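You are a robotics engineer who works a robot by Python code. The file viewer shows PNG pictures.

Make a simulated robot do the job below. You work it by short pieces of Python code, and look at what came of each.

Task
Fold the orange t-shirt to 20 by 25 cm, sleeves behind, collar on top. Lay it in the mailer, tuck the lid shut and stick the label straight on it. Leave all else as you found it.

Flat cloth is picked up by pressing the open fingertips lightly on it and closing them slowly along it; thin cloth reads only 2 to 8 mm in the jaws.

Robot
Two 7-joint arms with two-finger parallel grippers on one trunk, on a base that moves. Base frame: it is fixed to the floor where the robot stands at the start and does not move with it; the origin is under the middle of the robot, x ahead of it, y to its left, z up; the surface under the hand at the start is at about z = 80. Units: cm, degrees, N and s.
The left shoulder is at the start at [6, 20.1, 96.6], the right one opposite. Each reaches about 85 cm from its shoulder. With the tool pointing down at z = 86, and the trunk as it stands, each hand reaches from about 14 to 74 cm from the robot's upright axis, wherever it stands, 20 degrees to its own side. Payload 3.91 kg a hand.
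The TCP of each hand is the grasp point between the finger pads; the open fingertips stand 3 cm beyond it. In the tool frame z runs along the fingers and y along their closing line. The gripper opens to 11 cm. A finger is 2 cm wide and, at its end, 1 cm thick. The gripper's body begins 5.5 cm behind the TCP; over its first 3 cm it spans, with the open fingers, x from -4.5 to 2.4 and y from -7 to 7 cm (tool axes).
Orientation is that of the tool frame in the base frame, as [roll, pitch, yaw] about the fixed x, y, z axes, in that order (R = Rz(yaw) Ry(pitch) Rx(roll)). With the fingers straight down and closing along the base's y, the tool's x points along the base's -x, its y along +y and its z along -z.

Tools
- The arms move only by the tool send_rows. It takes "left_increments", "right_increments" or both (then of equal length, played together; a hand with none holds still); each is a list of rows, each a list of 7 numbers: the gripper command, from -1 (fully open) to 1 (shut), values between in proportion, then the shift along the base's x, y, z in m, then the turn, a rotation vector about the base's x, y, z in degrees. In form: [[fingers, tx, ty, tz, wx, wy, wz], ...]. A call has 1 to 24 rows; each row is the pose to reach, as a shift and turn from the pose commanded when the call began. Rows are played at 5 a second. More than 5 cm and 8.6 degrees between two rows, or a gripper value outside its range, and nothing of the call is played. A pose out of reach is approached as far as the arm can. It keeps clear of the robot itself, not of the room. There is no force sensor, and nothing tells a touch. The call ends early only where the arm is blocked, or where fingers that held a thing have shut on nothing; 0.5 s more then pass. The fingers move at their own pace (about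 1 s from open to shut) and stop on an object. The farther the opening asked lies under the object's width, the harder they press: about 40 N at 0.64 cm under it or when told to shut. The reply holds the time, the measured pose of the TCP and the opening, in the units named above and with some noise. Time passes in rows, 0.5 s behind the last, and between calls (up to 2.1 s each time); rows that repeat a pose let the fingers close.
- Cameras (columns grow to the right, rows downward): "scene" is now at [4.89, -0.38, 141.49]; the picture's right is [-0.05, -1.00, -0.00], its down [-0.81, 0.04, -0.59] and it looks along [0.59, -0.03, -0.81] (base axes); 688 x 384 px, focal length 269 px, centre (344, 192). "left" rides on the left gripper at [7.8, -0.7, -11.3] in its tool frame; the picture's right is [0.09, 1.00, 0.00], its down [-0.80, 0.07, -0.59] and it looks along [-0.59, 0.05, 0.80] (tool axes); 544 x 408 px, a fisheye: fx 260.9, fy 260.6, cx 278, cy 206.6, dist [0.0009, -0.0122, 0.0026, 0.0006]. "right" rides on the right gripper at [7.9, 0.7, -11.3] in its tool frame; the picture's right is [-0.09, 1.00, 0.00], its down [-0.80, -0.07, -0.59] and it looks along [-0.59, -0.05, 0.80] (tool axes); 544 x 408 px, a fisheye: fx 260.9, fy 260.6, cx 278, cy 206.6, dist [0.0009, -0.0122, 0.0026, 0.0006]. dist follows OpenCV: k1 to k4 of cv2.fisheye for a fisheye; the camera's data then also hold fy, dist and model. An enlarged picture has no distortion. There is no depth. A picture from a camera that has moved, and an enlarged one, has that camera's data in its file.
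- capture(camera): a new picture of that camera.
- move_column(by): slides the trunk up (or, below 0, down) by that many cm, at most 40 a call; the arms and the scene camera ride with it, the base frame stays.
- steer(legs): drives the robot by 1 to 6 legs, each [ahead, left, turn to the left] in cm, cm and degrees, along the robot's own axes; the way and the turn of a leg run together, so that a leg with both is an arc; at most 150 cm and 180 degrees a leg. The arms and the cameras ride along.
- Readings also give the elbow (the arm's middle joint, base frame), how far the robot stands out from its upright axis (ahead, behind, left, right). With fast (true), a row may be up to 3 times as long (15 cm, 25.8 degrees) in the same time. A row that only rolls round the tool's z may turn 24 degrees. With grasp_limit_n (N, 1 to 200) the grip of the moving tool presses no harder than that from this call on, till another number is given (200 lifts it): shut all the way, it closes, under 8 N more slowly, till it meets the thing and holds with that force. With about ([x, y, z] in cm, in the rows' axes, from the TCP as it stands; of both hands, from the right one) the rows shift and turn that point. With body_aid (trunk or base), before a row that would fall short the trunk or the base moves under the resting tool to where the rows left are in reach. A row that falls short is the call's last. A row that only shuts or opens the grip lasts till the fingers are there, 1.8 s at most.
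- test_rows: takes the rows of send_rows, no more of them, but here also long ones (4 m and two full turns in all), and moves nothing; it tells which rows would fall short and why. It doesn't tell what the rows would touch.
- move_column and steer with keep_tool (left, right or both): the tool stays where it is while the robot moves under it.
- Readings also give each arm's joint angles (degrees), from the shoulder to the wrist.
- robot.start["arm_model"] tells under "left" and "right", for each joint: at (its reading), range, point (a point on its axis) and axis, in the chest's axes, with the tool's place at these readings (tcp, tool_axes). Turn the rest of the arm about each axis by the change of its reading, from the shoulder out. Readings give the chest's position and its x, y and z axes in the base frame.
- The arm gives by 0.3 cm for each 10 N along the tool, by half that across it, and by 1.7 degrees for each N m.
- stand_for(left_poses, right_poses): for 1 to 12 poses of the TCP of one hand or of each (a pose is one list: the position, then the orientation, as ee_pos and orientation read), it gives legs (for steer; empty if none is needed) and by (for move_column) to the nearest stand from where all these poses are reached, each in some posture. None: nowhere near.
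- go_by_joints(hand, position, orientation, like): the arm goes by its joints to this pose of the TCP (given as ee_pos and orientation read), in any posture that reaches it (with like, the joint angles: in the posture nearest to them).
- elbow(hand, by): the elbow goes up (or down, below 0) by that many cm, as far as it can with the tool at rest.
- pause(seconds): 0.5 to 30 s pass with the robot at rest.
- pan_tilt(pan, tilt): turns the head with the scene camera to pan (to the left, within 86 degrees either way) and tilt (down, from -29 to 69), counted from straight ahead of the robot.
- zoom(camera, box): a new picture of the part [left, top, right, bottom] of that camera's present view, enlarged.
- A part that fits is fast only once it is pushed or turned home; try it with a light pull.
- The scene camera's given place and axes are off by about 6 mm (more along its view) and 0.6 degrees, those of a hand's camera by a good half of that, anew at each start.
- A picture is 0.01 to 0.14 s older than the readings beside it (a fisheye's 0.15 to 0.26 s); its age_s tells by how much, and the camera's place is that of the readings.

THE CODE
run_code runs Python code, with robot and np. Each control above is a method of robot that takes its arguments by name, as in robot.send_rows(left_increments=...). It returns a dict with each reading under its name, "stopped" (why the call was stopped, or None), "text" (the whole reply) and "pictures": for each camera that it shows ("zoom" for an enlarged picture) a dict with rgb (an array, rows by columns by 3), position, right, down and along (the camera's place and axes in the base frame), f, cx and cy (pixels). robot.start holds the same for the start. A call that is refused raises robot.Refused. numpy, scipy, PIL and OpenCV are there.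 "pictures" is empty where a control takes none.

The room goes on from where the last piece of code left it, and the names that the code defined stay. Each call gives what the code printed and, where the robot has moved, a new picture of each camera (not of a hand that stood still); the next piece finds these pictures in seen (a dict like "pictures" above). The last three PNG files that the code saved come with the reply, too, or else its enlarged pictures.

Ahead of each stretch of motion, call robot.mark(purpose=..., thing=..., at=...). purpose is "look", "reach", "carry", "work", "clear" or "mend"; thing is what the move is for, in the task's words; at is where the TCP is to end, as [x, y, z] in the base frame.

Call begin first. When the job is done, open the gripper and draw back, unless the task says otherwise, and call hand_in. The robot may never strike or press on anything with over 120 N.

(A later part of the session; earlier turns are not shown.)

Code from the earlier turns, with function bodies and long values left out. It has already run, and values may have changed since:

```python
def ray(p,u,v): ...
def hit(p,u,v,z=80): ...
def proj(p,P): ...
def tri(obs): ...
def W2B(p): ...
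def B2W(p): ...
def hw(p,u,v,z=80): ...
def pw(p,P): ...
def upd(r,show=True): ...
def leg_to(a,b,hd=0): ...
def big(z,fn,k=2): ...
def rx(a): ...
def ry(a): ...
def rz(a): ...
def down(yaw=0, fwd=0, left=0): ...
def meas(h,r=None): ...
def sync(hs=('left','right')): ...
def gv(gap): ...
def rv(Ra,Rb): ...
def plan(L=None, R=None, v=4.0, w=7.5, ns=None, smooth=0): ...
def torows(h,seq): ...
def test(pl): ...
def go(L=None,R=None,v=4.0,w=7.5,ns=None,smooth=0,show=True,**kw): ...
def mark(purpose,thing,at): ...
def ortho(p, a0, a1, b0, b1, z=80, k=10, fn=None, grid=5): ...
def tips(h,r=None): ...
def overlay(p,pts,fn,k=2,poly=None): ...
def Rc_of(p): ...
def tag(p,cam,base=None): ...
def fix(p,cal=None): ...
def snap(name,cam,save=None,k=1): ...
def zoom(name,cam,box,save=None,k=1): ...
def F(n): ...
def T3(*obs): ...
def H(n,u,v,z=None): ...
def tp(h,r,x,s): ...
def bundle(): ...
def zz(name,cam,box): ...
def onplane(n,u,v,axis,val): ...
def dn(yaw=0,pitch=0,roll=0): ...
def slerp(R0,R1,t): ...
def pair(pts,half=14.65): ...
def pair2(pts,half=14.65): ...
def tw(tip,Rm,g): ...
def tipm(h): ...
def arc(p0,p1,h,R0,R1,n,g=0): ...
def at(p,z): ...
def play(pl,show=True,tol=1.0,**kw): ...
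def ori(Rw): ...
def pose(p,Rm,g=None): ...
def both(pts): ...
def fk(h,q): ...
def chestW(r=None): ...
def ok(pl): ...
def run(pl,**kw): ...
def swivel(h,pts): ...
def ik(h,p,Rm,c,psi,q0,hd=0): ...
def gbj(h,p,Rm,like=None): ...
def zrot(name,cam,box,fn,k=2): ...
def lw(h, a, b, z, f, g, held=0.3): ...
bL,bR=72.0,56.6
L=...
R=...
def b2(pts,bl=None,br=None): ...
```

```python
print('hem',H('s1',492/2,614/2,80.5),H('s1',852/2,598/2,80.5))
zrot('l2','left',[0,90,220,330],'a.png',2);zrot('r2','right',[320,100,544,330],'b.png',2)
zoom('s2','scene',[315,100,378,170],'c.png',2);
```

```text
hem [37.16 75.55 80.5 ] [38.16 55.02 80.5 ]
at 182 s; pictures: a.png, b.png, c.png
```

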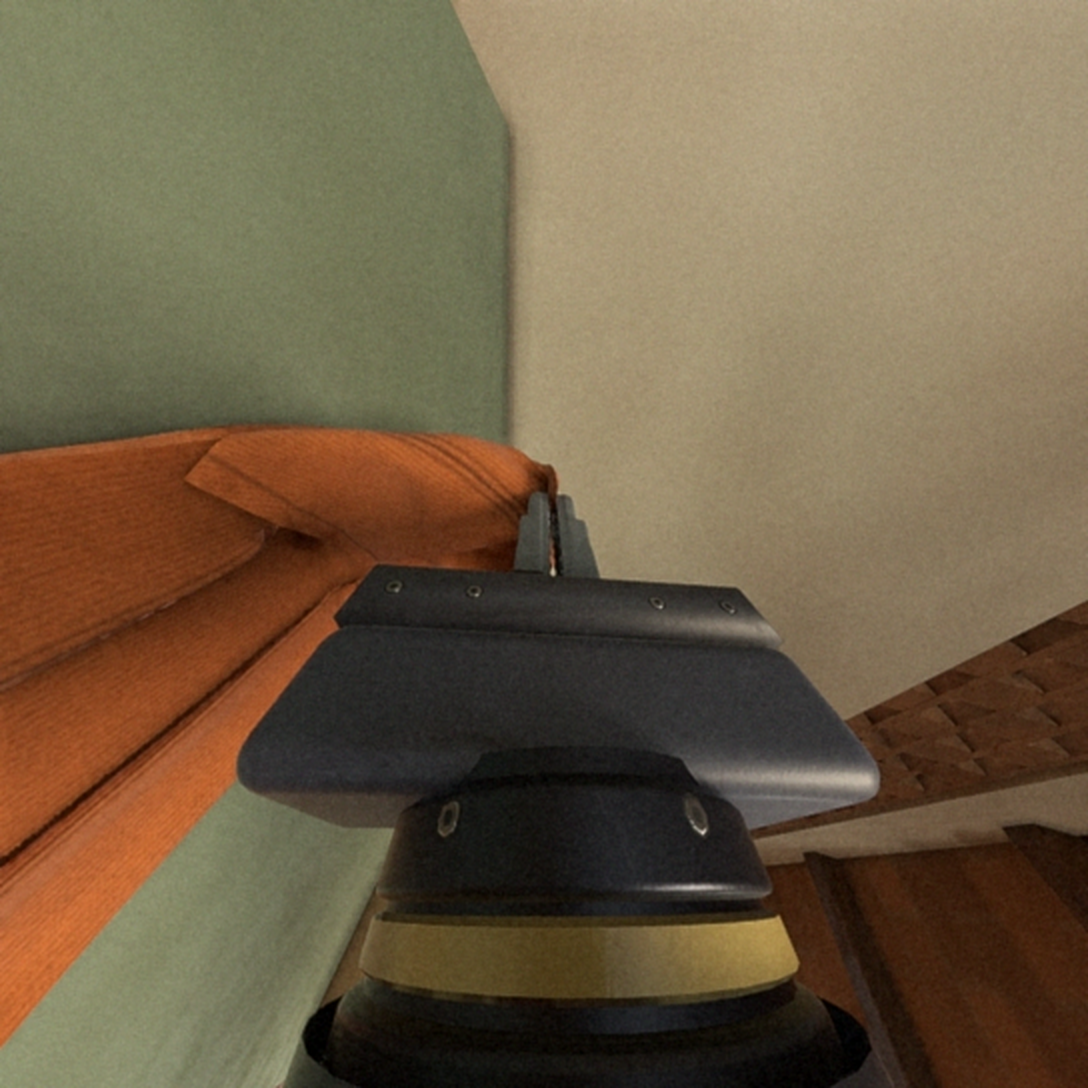

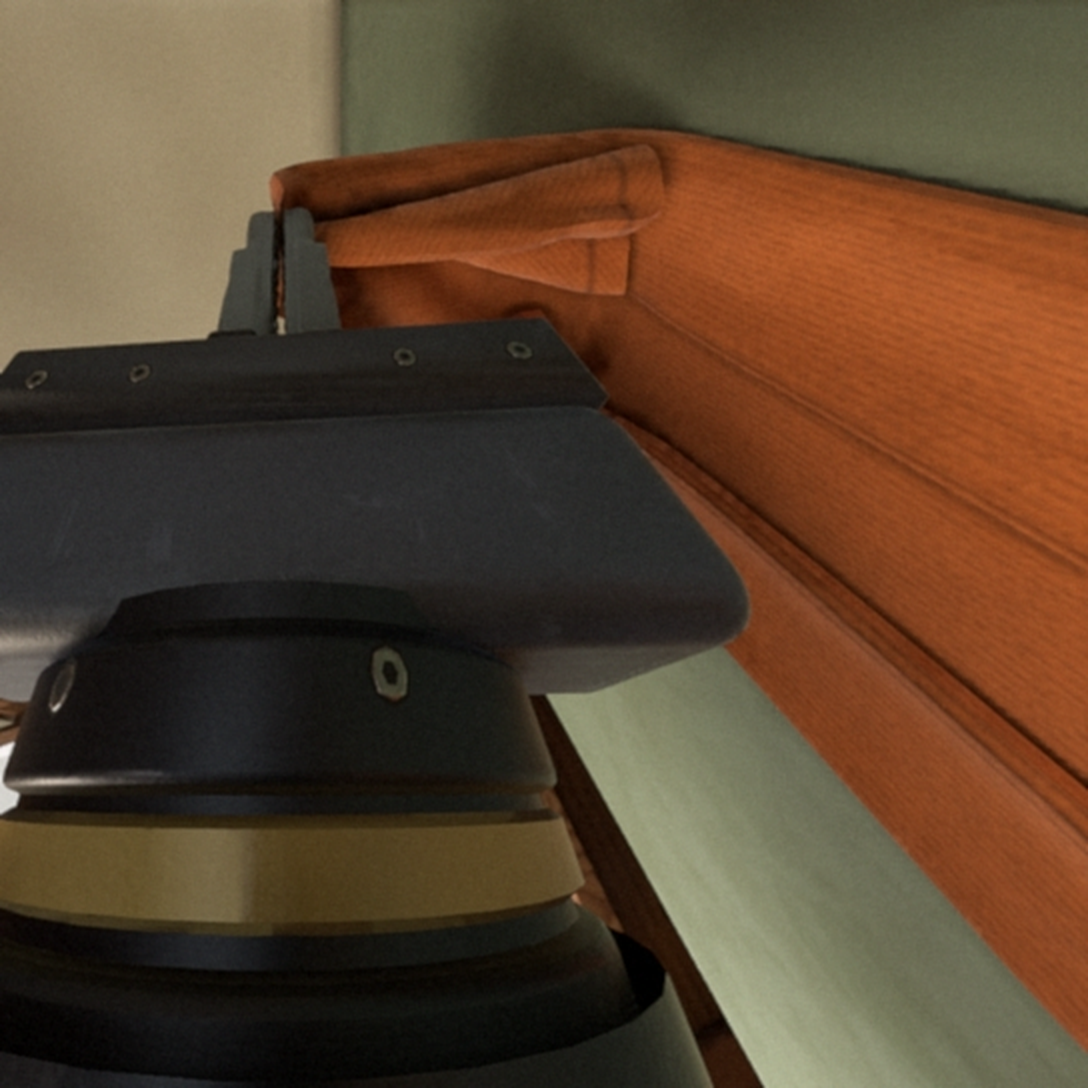

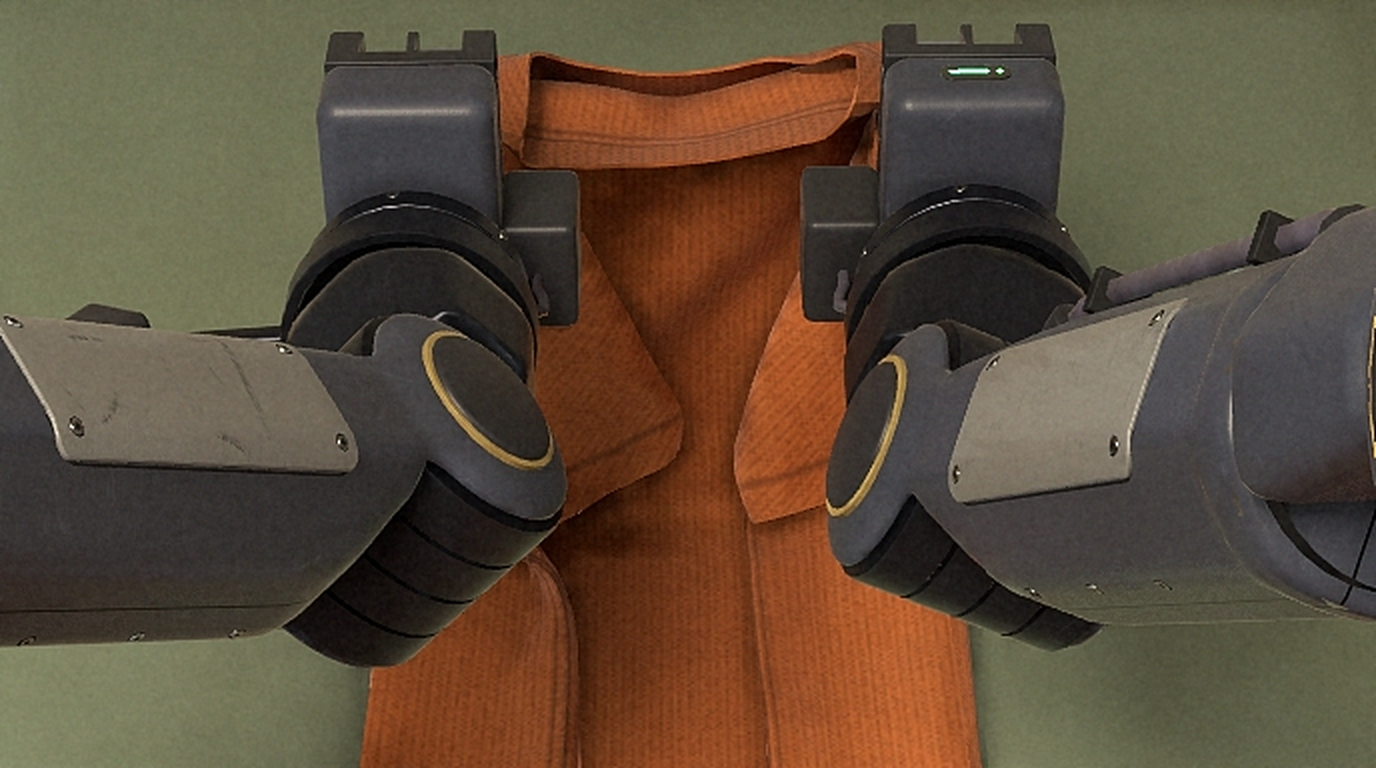

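```python
pts=[(1085,210),(950,185),(800,155),(700,135),(640,129),(560,133),(450,148),(350,160),(285,168)]
P=np.array([onplane('r2',u/2,v/2,1,55.0) for u,v in pts]);print(P)
P2=np.array([onplane('r2',u/2,v/2,2,80.5) for u,v in pts[:5]]);print(P2)
pts=[(0,455),(100,443),(200,430),(300,427),(400,432),(500,445),(550,466)]
print(np.array([onplane('l2',u/2,v/2,1,74.6) for u,v in pts]))
print(np.array([onplane('l2',u/2,v/2,2,80.5) for u,v in pts[:4]]))
print(tipm('left'),tipm('right'))
```

```text
[[55.07 55.   79.82]
 [56.91 55.   80.18]
 [59.88 55.   80.51]
 [62.69 55.   80.83]
 [64.27 55.   81.81]
 [65.4  55.   84.71]
 [65.95 55.   89.71]
 [66.62 55.   94.03]
 [67.03 55.   96.81]]
[[54.96 54.81 80.5 ]
 [56.83 54.91 80.5 ]
 [59.88 55.   80.5 ]
 [62.87 55.1  80.5 ]
 [65.16 55.41 80.5 ]]
[[56.27 74.6  76.22]
 [58.6  74.6  76.6 ]
 [62.03 74.6  76.92]
 [65.36 74.6  79.94]
 [67.88 74.6  85.57]
 [68.74 74.6  92.87]
 [66.25 74.6  97.08]]
[[55.39 75.53 80.5 ]
 [57.39 75.46 80.5 ]
 [60.37 75.4  80.5 ]
 [64.97 74.74 80.5 ]]
[65.41 72.36 97.51] [65.54 57.   97.46]
at 182 s; pictures: none, as the robot has not moved
```

```python
bL,bR=72.8,57.4
def b3(pts,da=0.4):
    return dict(L=[tw([a-da,bL,z],down(-90,f),g) for a,z,f,g in pts],R=[tw([a+da,bR,z],down(90,f),g) for a,z,f,g in pts])
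mark('work','orange t-shirt',[35,bL,83.5])
run(plan(**b3([(61,99.5,78,0),(55.5,100.8,80,0)]),v=2,smooth=1),show=False)
upd(robot.steer(legs=[[-16,0.5,0]],keep_tool='both')); sync()
run(plan(**b3([(51,98.8,80,0),(47,95,80,0),(43,89.8,80,0),(40,85.6,80,0),(38,83.0,80,0)]),v=2,smooth=1))
zrot('l2','left',[180,50,380,250],'a.png',1);zrot('r2','right',[180,50,380,250],'b.png',1)
zoom('s1','scene',[305,105,390,190],'c.png',2);
```

```text
TEST n 6 : every row is in reach
MSG ["left joints allow a turn about the tool's z of: [170.0, -360.0]", "right joints allow a turn about the tool's z of: [360.0, -180.0]"]
t 187.8 stopped None
  left W [ 51.94  72.61 101.3 ] ori [100.0, 0.1, 94.3] gap 0.33 q [-3.5, 76.9, 12.3, 54.1, 19.9, -35.2, -137.2] elb [  8.42  85.91 121.5 ]
  right W [ 52.68  57.19 101.34] ori [-100.1, 0.0, -85.7] gap 0.31 q [-14.5, 78.0, -13.6, 51.4, 26.2, -28.9, -117.7] elb [  7.48  50.27 123.  ]
  base W [-30.55  64.94] hd -0.1 chest z 113.57
TEST n 15 : every row is in reach
MSG ["left joints allow a turn about the tool's z of: [120.0, -340.0]", "right joints allow a turn about the tool's z of: [340.0, -120.0]"]
t 191.4 stopped None
  left W [34.54 72.84 83.51] ori [99.9, 0.1, 94.4] gap 0.33 q [3.6, 87.5, 9.1, 84.1, 1.7, -72.5, -119.7] elb [  9.25  87.65 114.2 ]
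  right W [35.35 57.36 83.56] ori [-100.1, 0.0, -85.6] gap 0.31 q [-13.1, 88.0, -11.7, 82.3, 14.7, -68.2, -101.4] elb [  8.39  51.71 117.3 ]
  base W [-30.54  64.94] hd -0.1 chest z 113.52
  err left [-0.11  0.04 -0.01] [-0.1 -0.1  0. ]
  err right [-0.09 -0.04  0.04] [-0.   0.1  0. ]
at 192 s; pictures: scene, right, left, a.png, b.png, c.png
```

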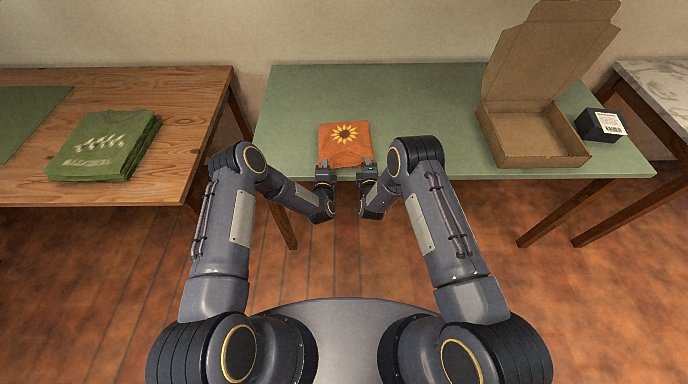

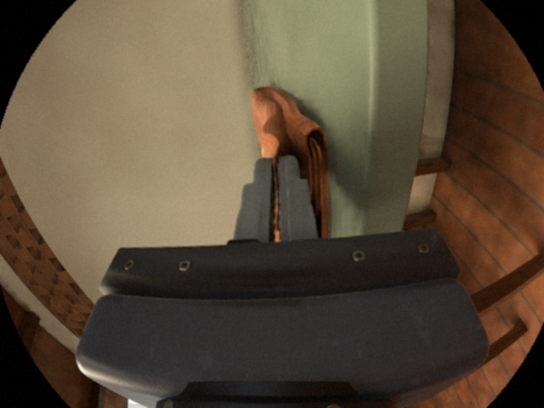

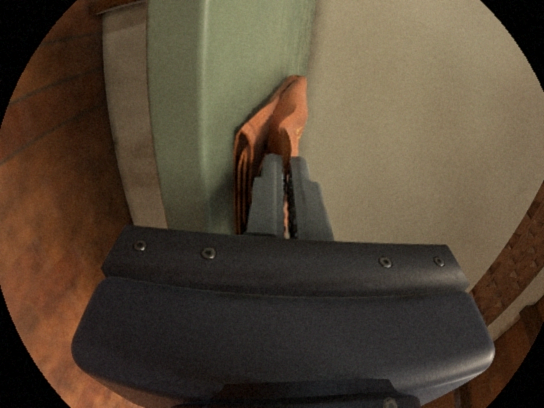

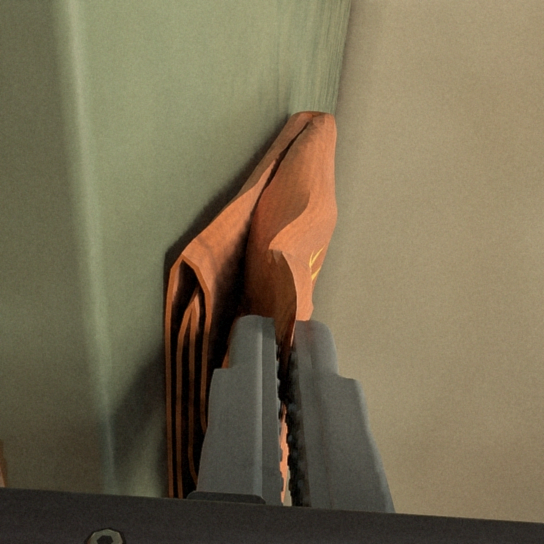

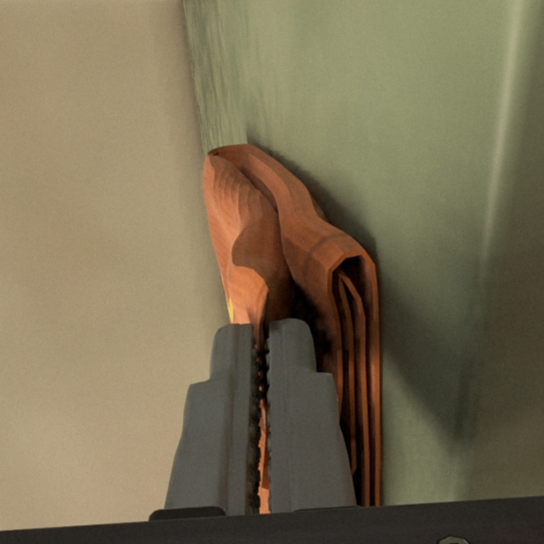

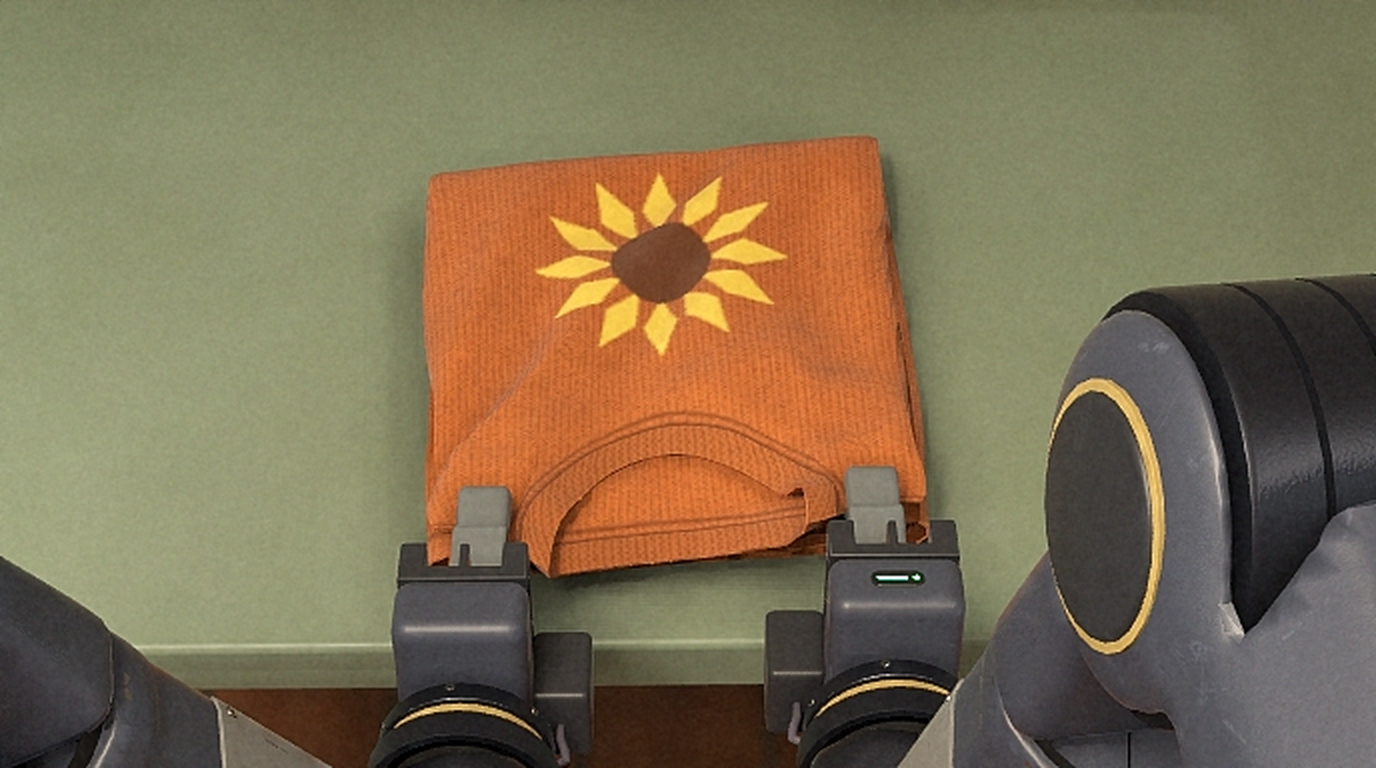

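```python
print('foldL',T3(('s1',431/2,178/2),('l2',322,113)),'foldR',T3(('s1',876/2,139/2),('r2',215,150)))
for n,(u,v,z) in dict(foldL=(435,174,82.3),foldM=(660,153,82.3),foldR=(872,136,82.3),neckL=(548,576,83.2),neckR=(806,530,83.2),sideL=(423,300,82),sideR=(893,250,81.5),hemL=(428,562,80.5),hemR=(930,540,80.6),shL=(428,527,83.3),shR=(925,498,83.3)).items(): print(n,H('s1',u/2,v/2,z))
```

```text
foldL (array([57.88, 76.07, 81.68]), array([0.04, 0.04])) foldR (array([59.93, 56.05, 81.9 ]), array([0.14, 0.14]))
foldL [57.48 75.86 82.3 ]
foldM [58.75 65.75 82.3 ]
foldR [59.77 56.13 82.3 ]
neckL [33.74 70.17 83.2 ]
neckR [35.99 59.99 83.2 ]
sideL [49.95 76.03 82.  ]
sideR [53.32 55.48 81.5 ]
hemL [36.65 75.26 80.5 ]
hemR [37.57 54.76 80.6 ]
shL [36.17 74.99 83.3 ]
shR [37.52 55.19 83.3 ]
at 192 s; pictures: none, as the robot has not moved
```

```python
bL,bR=72.6,57.2
mark('carry','orange t-shirt',[28,bL,82.5])
run(plan(L=[tw([35,bL,82.6],down(-90,82),0),tw([31.0,bL,82.2],down(-90,86),0)],R=[tw([35.2,bR,82.6],down(90,82),0),tw([30.4,bR,82.2],down(90,86),0)],v=1.2))
zrot('l2','left',[180,50,380,250],'a.png',1);zrot('r2','right',[180,50,380,250],'b.png',1)
zoom('s1','scene',[305,115,390,200],'c.png',2);
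```

```text
TEST n 8 : every row is in reach
MSG ["left joints allow a turn about the tool's z of: [110.0, -340.0]", "right joints allow a turn about the tool's z of: [340.0, -110.0]"]
t 194.2 stopped None
  left W [27.9  72.63 82.44] ori [94.1, 0.2, 94.3] gap 0.33 q [4.5, 92.8, 7.2, 91.4, -3.1, -90.0, -117.4] elb [  9.21  87.05 111.6 ]
  right W [27.29 57.2  82.43] ori [-94.2, 0.0, -85.5] gap 0.31 q [-13.4, 93.4, -11.1, 92.6, 14.3, -89.1, -97.8] elb [  8.28  52.92 114.9 ]
  base W [-30.54  64.94] hd -0.1 chest z 114.05
  err left [-0.1   0.03  0.03] [-0.2  0.1 -0.1]
  err right [-0.12 -0.    0.02] [-0.   0.2  0.1]
at 194 s; pictures: scene, right, left, a.png, b.png, c.png
```

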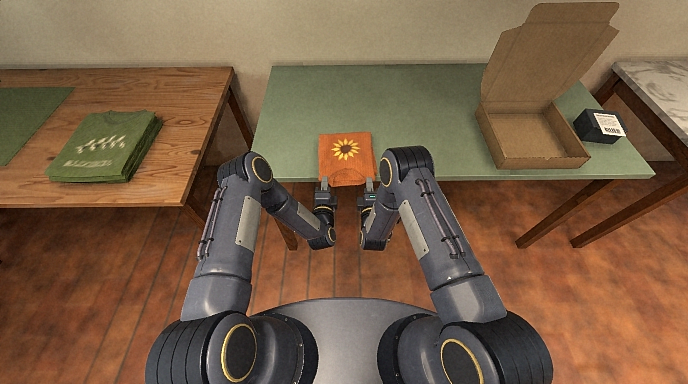

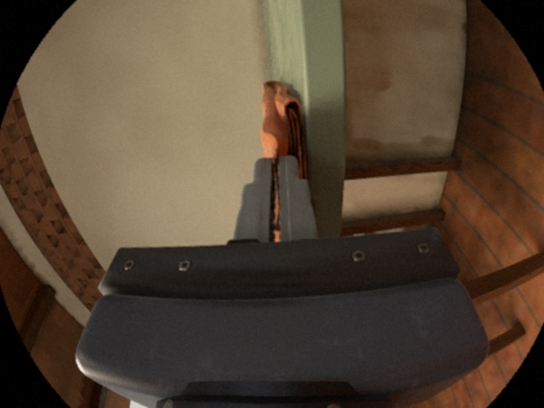

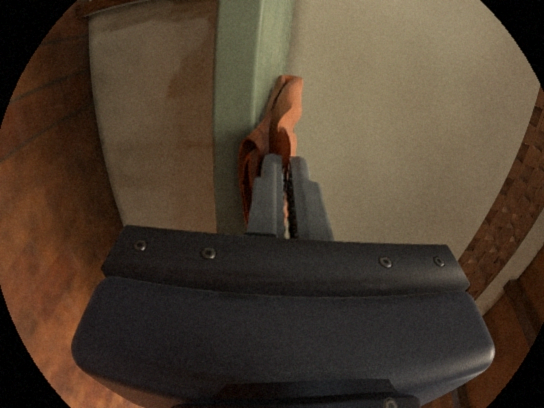

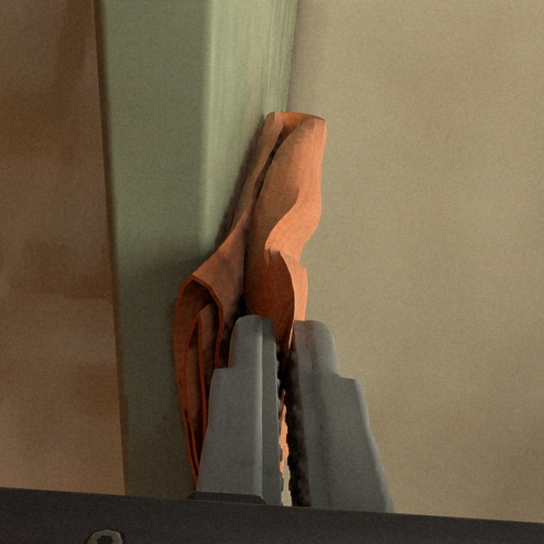

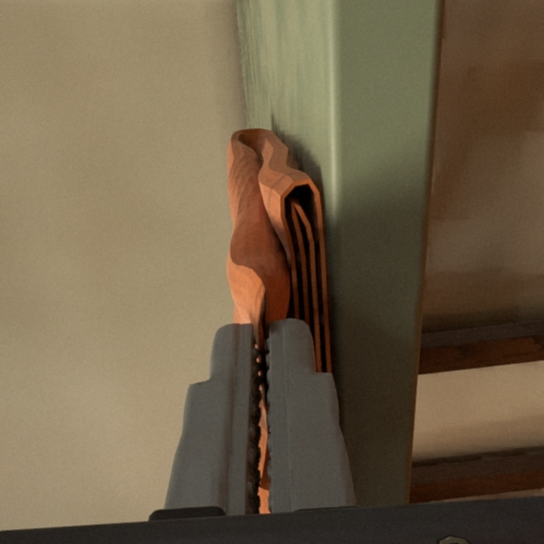

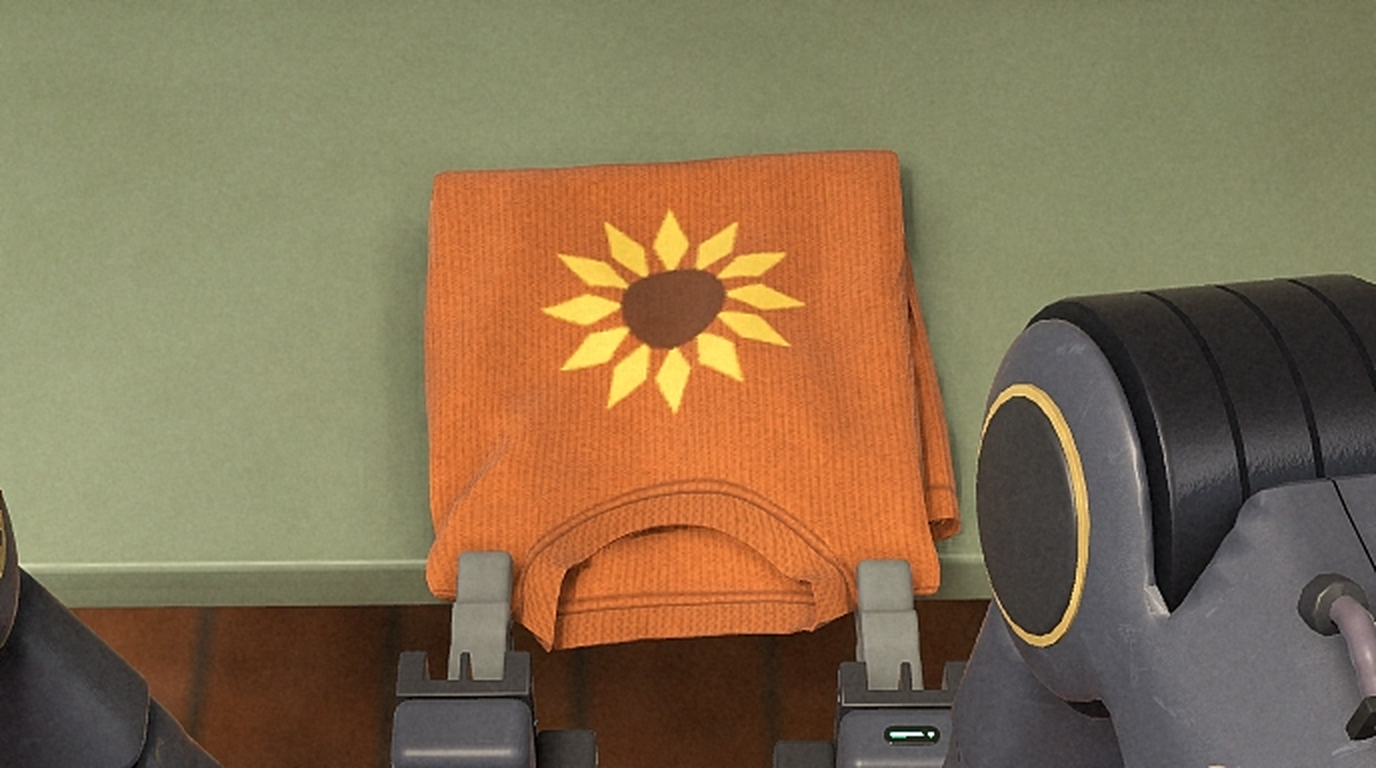

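```python
print('foldL',T3(('s1',434/2,177/2),('l2',305,113)),'foldR',T3(('s1',898/2,156/2),('r2',242,131)))
print('hemR',T3(('s1',960/2,525/2),('r2',312,181)))
for n,(u,v,z) in dict(foldL=(438,173,82.3),foldM=(660,163,82.3),foldR=(893,151,82.3),neckL=(552,650,82.4),neckR=(810,632,82.4),sideL=(425,320,82),sideR=(912,330,82),shL=(429,590,82.5),shR=(940,590,82.5)).items(): print(n,H('s1',u/2,v/2,z))
print('hemL',[onplane('l2',190,277,1,b_) for b_ in(74,74.5,75)], [onplane('l2',173,330,2,z_) for z_ in(79.7,80,80.2)])
```

```text
foldL (array([52.31, 75.64, 82.12]), array([0.06, 0.06])) foldR (array([53.8 , 55.38, 81.69]), array([0.18, 0.18]))
hemR (array([34.24, 53.8 , 80.3 ]), array([0.13, 0.13]))
foldL [52.39 75.52 82.3 ]
foldM [52.92 65.77 82.3 ]
foldR [53.57 55.48 82.3 ]
neckL [26.82 69.92 82.4 ]
neckR [27.59 60.07 82.4 ]
sideL [44.03 75.68 82.  ]
sideR [43.3  55.22 82.  ]
shL [29.6  74.73 82.5 ]
shR [29.47 55.   82.5 ]
hemL [array([31.82, 74.  , 79.53]), array([30.58, 74.5 , 79.75]), array([29.35, 75.  , 79.96])] [array([28.69, 73.97, 79.7 ]), array([27.21, 74.74, 80.  ]), array([26.22, 75.25, 80.2 ])]
at 194 s; pictures: none, as the robot has not moved
```

```python
mark('mend','orange t-shirt',[27,bL,82.5])
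def LR(l,r): return dict(L=[tw(p[:3],down(-90,p[3]),p[4]) for p in l],R=[tw(p[:3],down(90,p[3]),p[4]) for p in r])
l=[(32,72.3,84,80,0),(34.4,71.9,83.3,75,0),(34.4,71.9,81.55,75,0),(33.0,72.5,81.55,75,0),(31.8,72.6,82.2,80,0),(30.0,72.6,82.2,85,0)]
r=[(33,56.9,85,80,0),(37.2,56.4,84,75,0),(37.2,56.4,81.55,75,0),(33.0,57.1,81.55,75,0),(31.6,57.2,82.2,80,0),(29.7,57.2,82.2,85,0)]
run(plan(**LR(l,r),v=[2,2.2,1.0,1.0,1,1]))
zrot('l2','left',[180,50,380,250],'a.png',1);zrot('r2','right',[180,50,380,250],'b.png',1)
zoom('s1','scene',[305,115,390,200],'c.png',2);
```

```text
TEST n 17 : every row is in reach
MSG ["left joints allow a turn about the tool's z of: [100.0, -340.0]", "right joints allow a turn about the tool's z of: [340.0, -110.0]"]
t 198.3 stopped None
  left W [26.94 72.63 82.49] ori [95.2, 0.3, 94.3] gap 0.33 q [4.2, 92.1, 7.1, 93.8, -2.2, -90.8, -117.2] elb [  9.21  87.05 112.  ]
  right W [26.6  57.17 82.51] ori [-95.1, 0.0, -85.6] gap 0.31 q [-14.0, 92.7, -11.2, 94.5, 14.9, -89.3, -97.4] elb [  8.3   53.12 115.3 ]
  base W [-30.54  64.94] hd -0.1 chest z 113.96
  err left [-0.07  0.03  0.03] [-0.3  0.2 -0.1]
  err right [-0.11 -0.03  0.05] [-0.   0.1  0. ]
at 199 s; pictures: scene, right, left, a.png, b.png, c.png
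```

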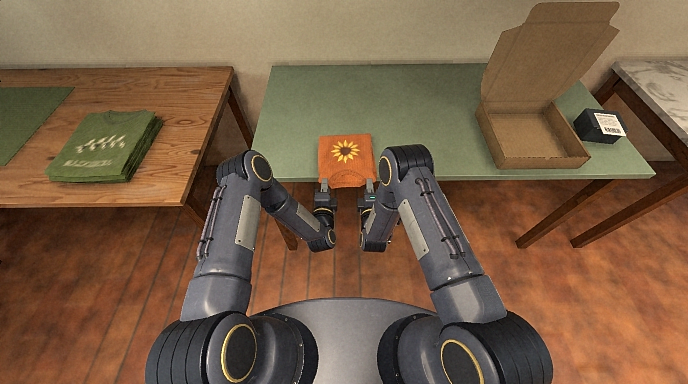

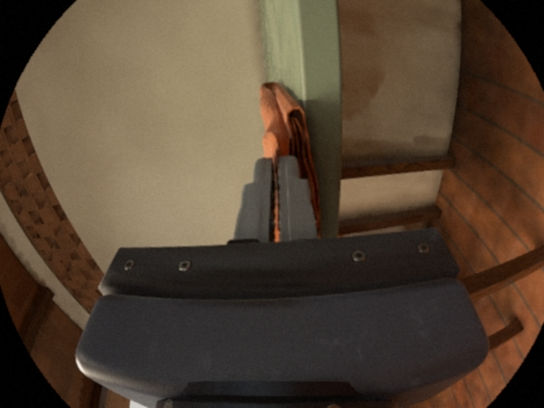

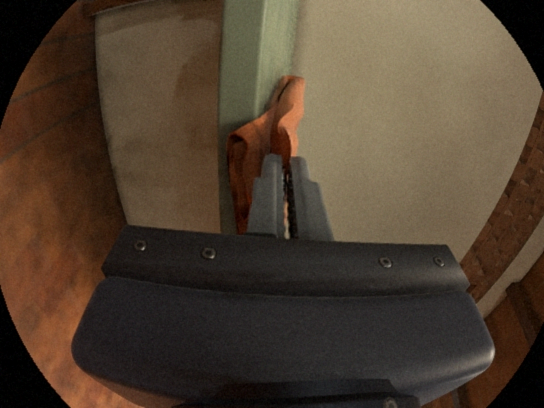

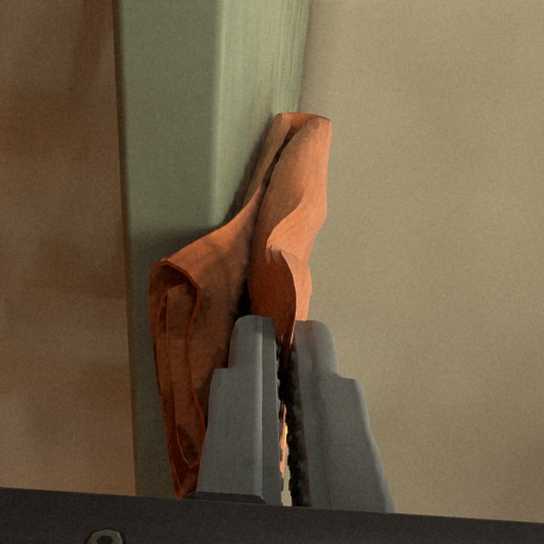

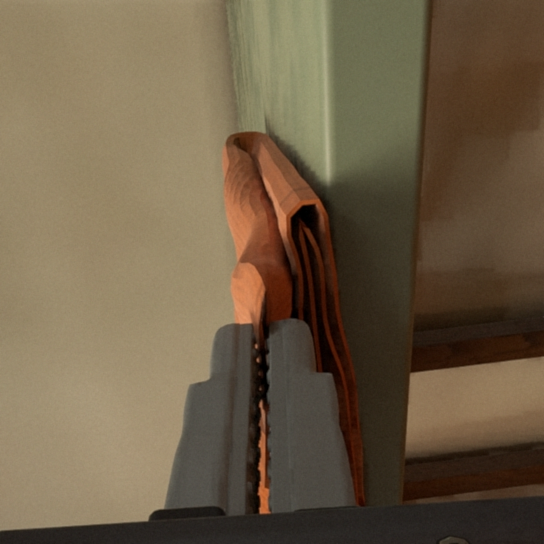

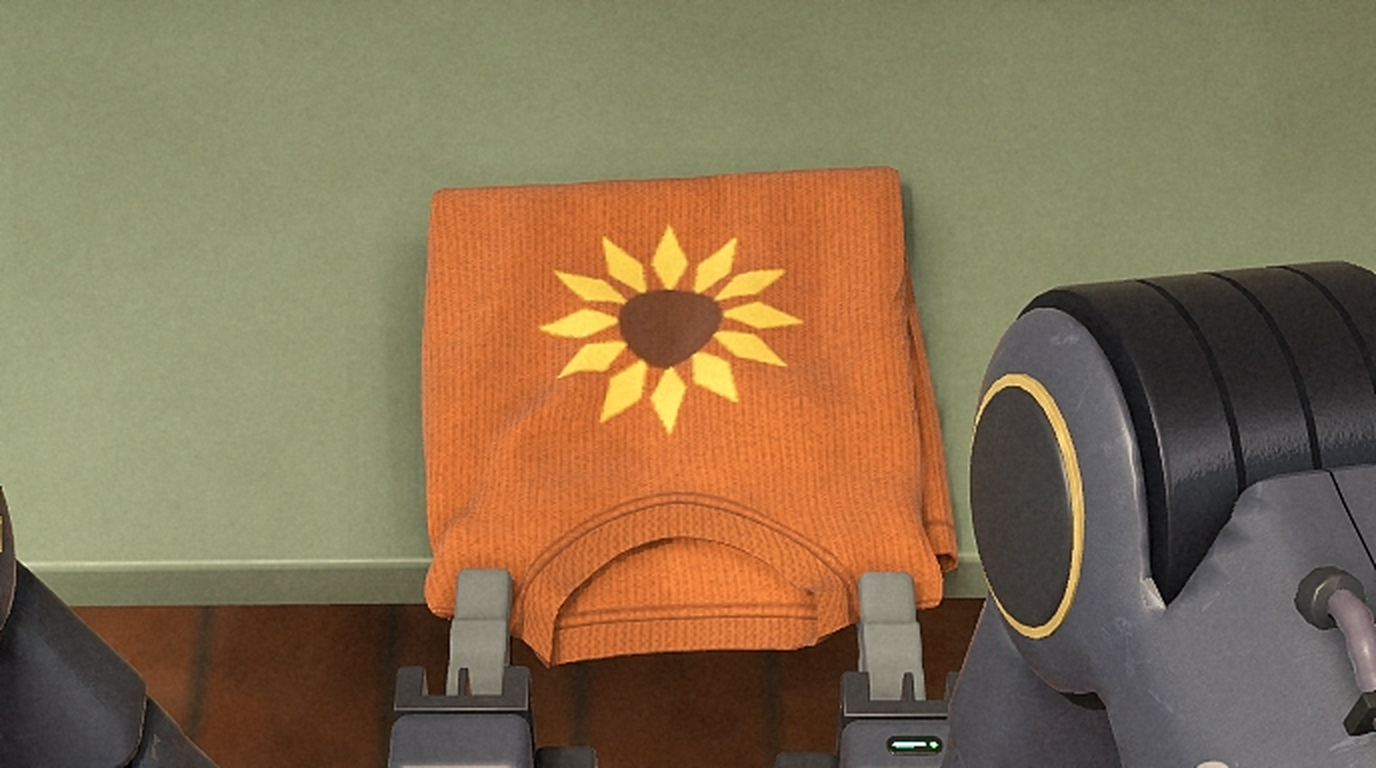

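```python
print('hemR',T3(('s1',957/2,560/2),('r2',318,202)))
for n,(u,v,z) in dict(foldL=(438,189,82.3),foldR=(893,167,82.3),neckL=(552,666,82.4),neckR=(815,646,82.4),shL=(429,605,82.5),shR=(942,600,82.5)).items(): print(n,H('s1',u/2,v/2,z))
print('hemL',[onplane('l2',160,260,1,b_) for b_ in(74,74.5,75)])
print('hem line R cam',[onplane('r2',u,v,2,z) for u,v,z in((328,215,80.05),(334,290,80.0),(352,370,79.7),(364,500,79.3))])
snap('l1','left');snap('r1','right')
```

```text
hemR (array([32.44, 54.06, 80.25]), array([0.14, 0.14]))
foldL [51.32 75.46 82.3 ]
foldR [52.48 55.55 82.3 ]
neckL [26.02 69.89 82.4 ]
neckR [26.88 59.91 82.4 ]
shL [28.82 74.69 82.5 ]
shR [28.92 54.96 82.5 ]
hemL [array([31.75, 74.  , 78.47]), array([30.44, 74.5 , 78.79]), array([29.14, 75.  , 79.11])]
hem line R cam [array([31.65, 54.35, 80.05]), array([31.24, 56.35, 80.  ]), array([30.19, 58.46, 79.7 ]), array([30.09, 63.69, 79.3 ])]
at 199 s; pictures: none, as the robot has not moved
```

```python
mark('mend','orange t-shirt',[26,bR,82.5])
r=[(32,56.9,84.3,80,0),(35.5,56.4,83.3,75,0),(35.5,56.4,81.22,75,0),(33.1,57.2,81.22,75,0),(31.4,57.2,82.1,80,0),(29.0,57.2,82.2,85,0)]
run(plan(R=LR([],r)['R'],v=[2,2.2,1.1,0.8,1,1.2]))
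zrot('r2','right',[180,50,380,250],'b.png',1)
zoom('s1','scene',[305,115,390,200],'c.png',2);
```

```text
TEST n 15 : every row is in reach
MSG ["right joints allow a turn about the tool's z of: [340.0, -110.0]"]
t 202.2 stopped None
  left W [26.94 72.58 82.53] ori [95.2, 0.3, 94.3] gap 0.33 q [4.1, 92.2, 7.2, 93.7, -2.1, -90.8, -117.3] elb [  9.21  87.05 112.  ]
  right W [25.96 57.18 82.52] ori [-95.1, 0.0, -85.4] gap 0.31 q [-14.4, 93.0, -11.4, 95.4, 15.1, -90.4, -96.9] elb [  8.22  53.33 115.3 ]
  base W [-30.54  64.94] hd -0.1 chest z 114.05
  err right [-0.05 -0.02  0.06] [-0.   0.1  0.2]
at 202 s; pictures: scene, right, b.png, c.png
```

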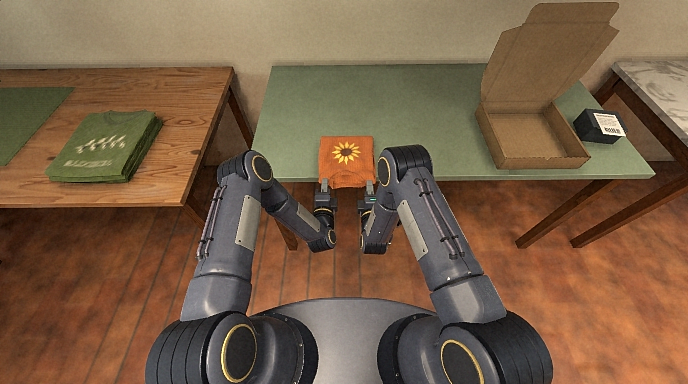

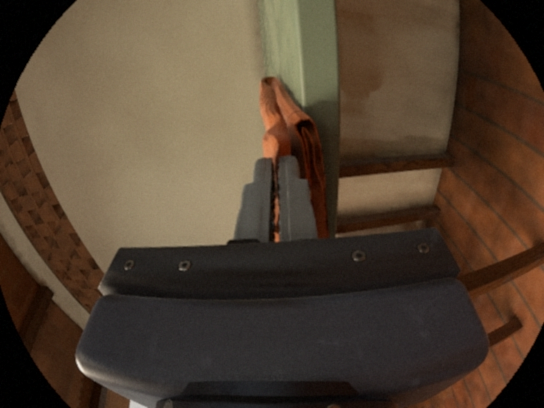

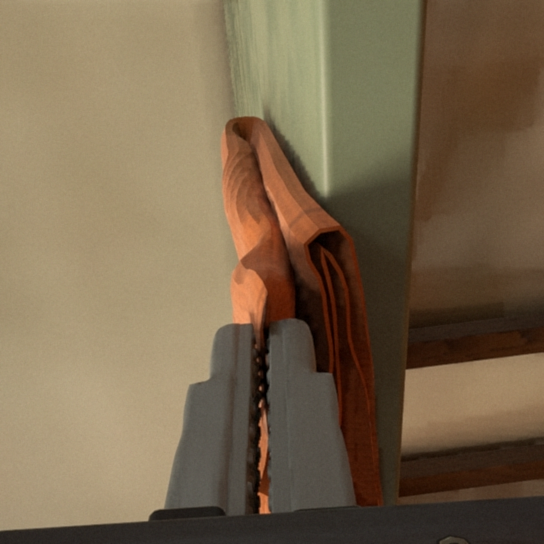

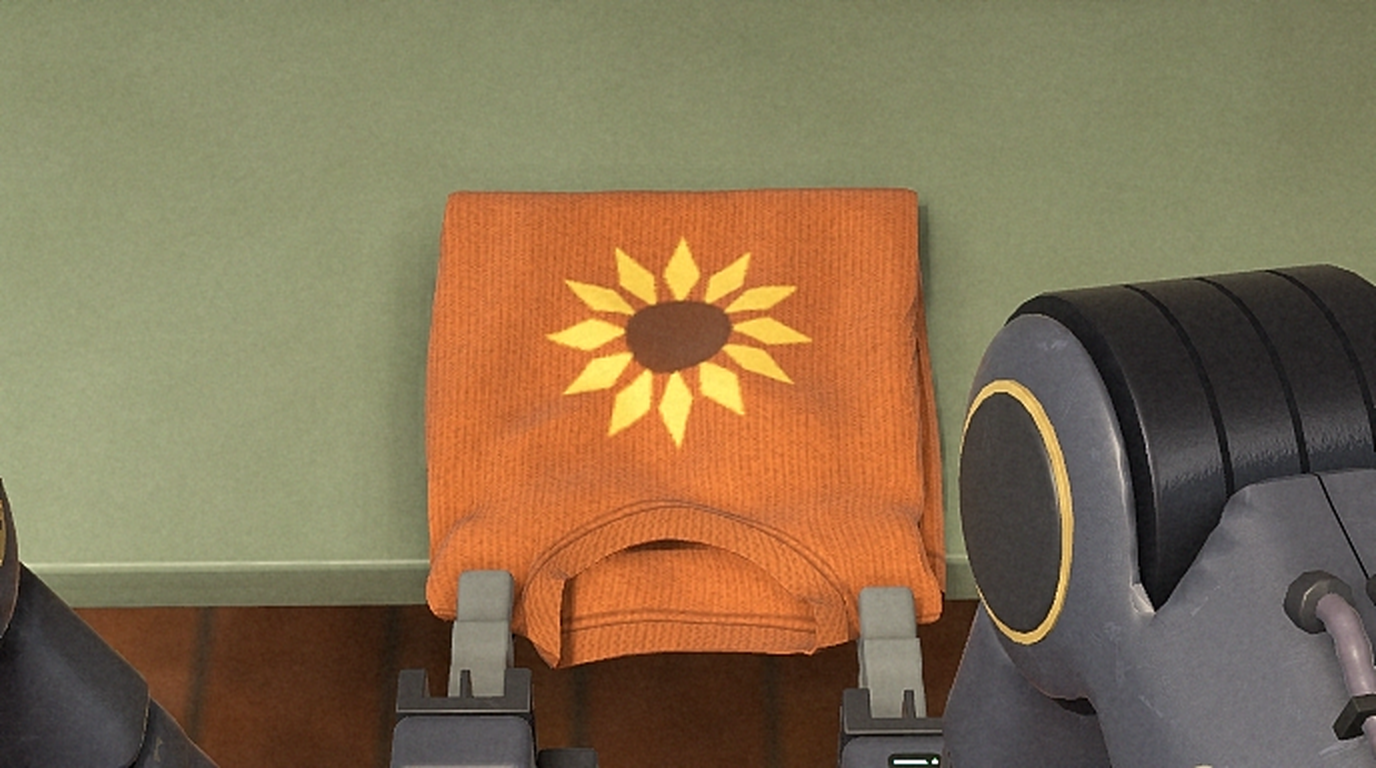

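```python
for n,(u,v,z) in dict(foldL=(452,192,82.3),foldR=(913,189,82.3),neckL=(558,668,82.4),neckR=(815,654,82.4),sideL=(427,400,82),sideR=(944,560,80.6)).items(): print(n,H('s1',u/2,v/2,z))
mark('reach','orange t-shirt',[22.5,72.2,79.7])
L=[lw('left',29.9,72.6,81.9,85,2.5),lw('left',27,72.6,80.7,88,4),lw('left',25,72.3,79.5,90,5.5),lw('left',25,72.2,76,90,7.5)]
R=[lw('right',28.9,57.2,81.9,85,2.5),lw('right',26.5,57.2,80.7,88,4),lw('right',25,57.1,79.5,90,5.5),lw('right',25,57.1,76,90,7.5)]
run(plan(L,R,v=1.6,ns=[3,0,0,0]))
zrot('l2','left',[180,50,380,250],'a.png',2);zrot('r2','right',[180,50,380,250],'b.png',2)
zoom('s1','scene',[305,115,390,200],'c.png',2);
```

```text
foldL [51.23 74.85 82.3 ]
foldR [51.23 54.73 82.3 ]
neckL [25.98 69.67 82.4 ]
neckR [26.56 59.92 82.4 ]
sideL [39.63 75.38 82.  ]
sideR [32.32 54.48 80.6 ]
TEST n 9 : every row is in reach
MSG ["left joints allow a turn about the tool's z of: [90.0, -330.0]", "right joints allow a turn about the tool's z of: [330.0, -110.0]"]
t 204.4 stopped None
  left W [21.9  72.23 79.76] ori [89.9, -0.1, 94.2] gap 7.52 q [4.6, 101.0, 4.4, 93.1, -5.8, -103.9, -115.9] elb [  8.58  85.39 107.1 ]
  right W [21.95 57.12 79.82] ori [-90.0, -0.1, -85.4] gap 7.48 q [-13.2, 101.6, -11.4, 93.8, 15.2, -102.1, -95.3] elb [  7.79  54.26 110.3 ]
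  base W [-30.54  64.94] hd -0.1 chest z 114.07
  err left [-0.1   0.03  0.01] [ 0.1 -0.1 -0.2]
  err right [-0.05  0.02  0.07] [-0.1 -0.   0.2]
at 206 s; pictures: scene, right, left, a.png, b.png, c.png
```

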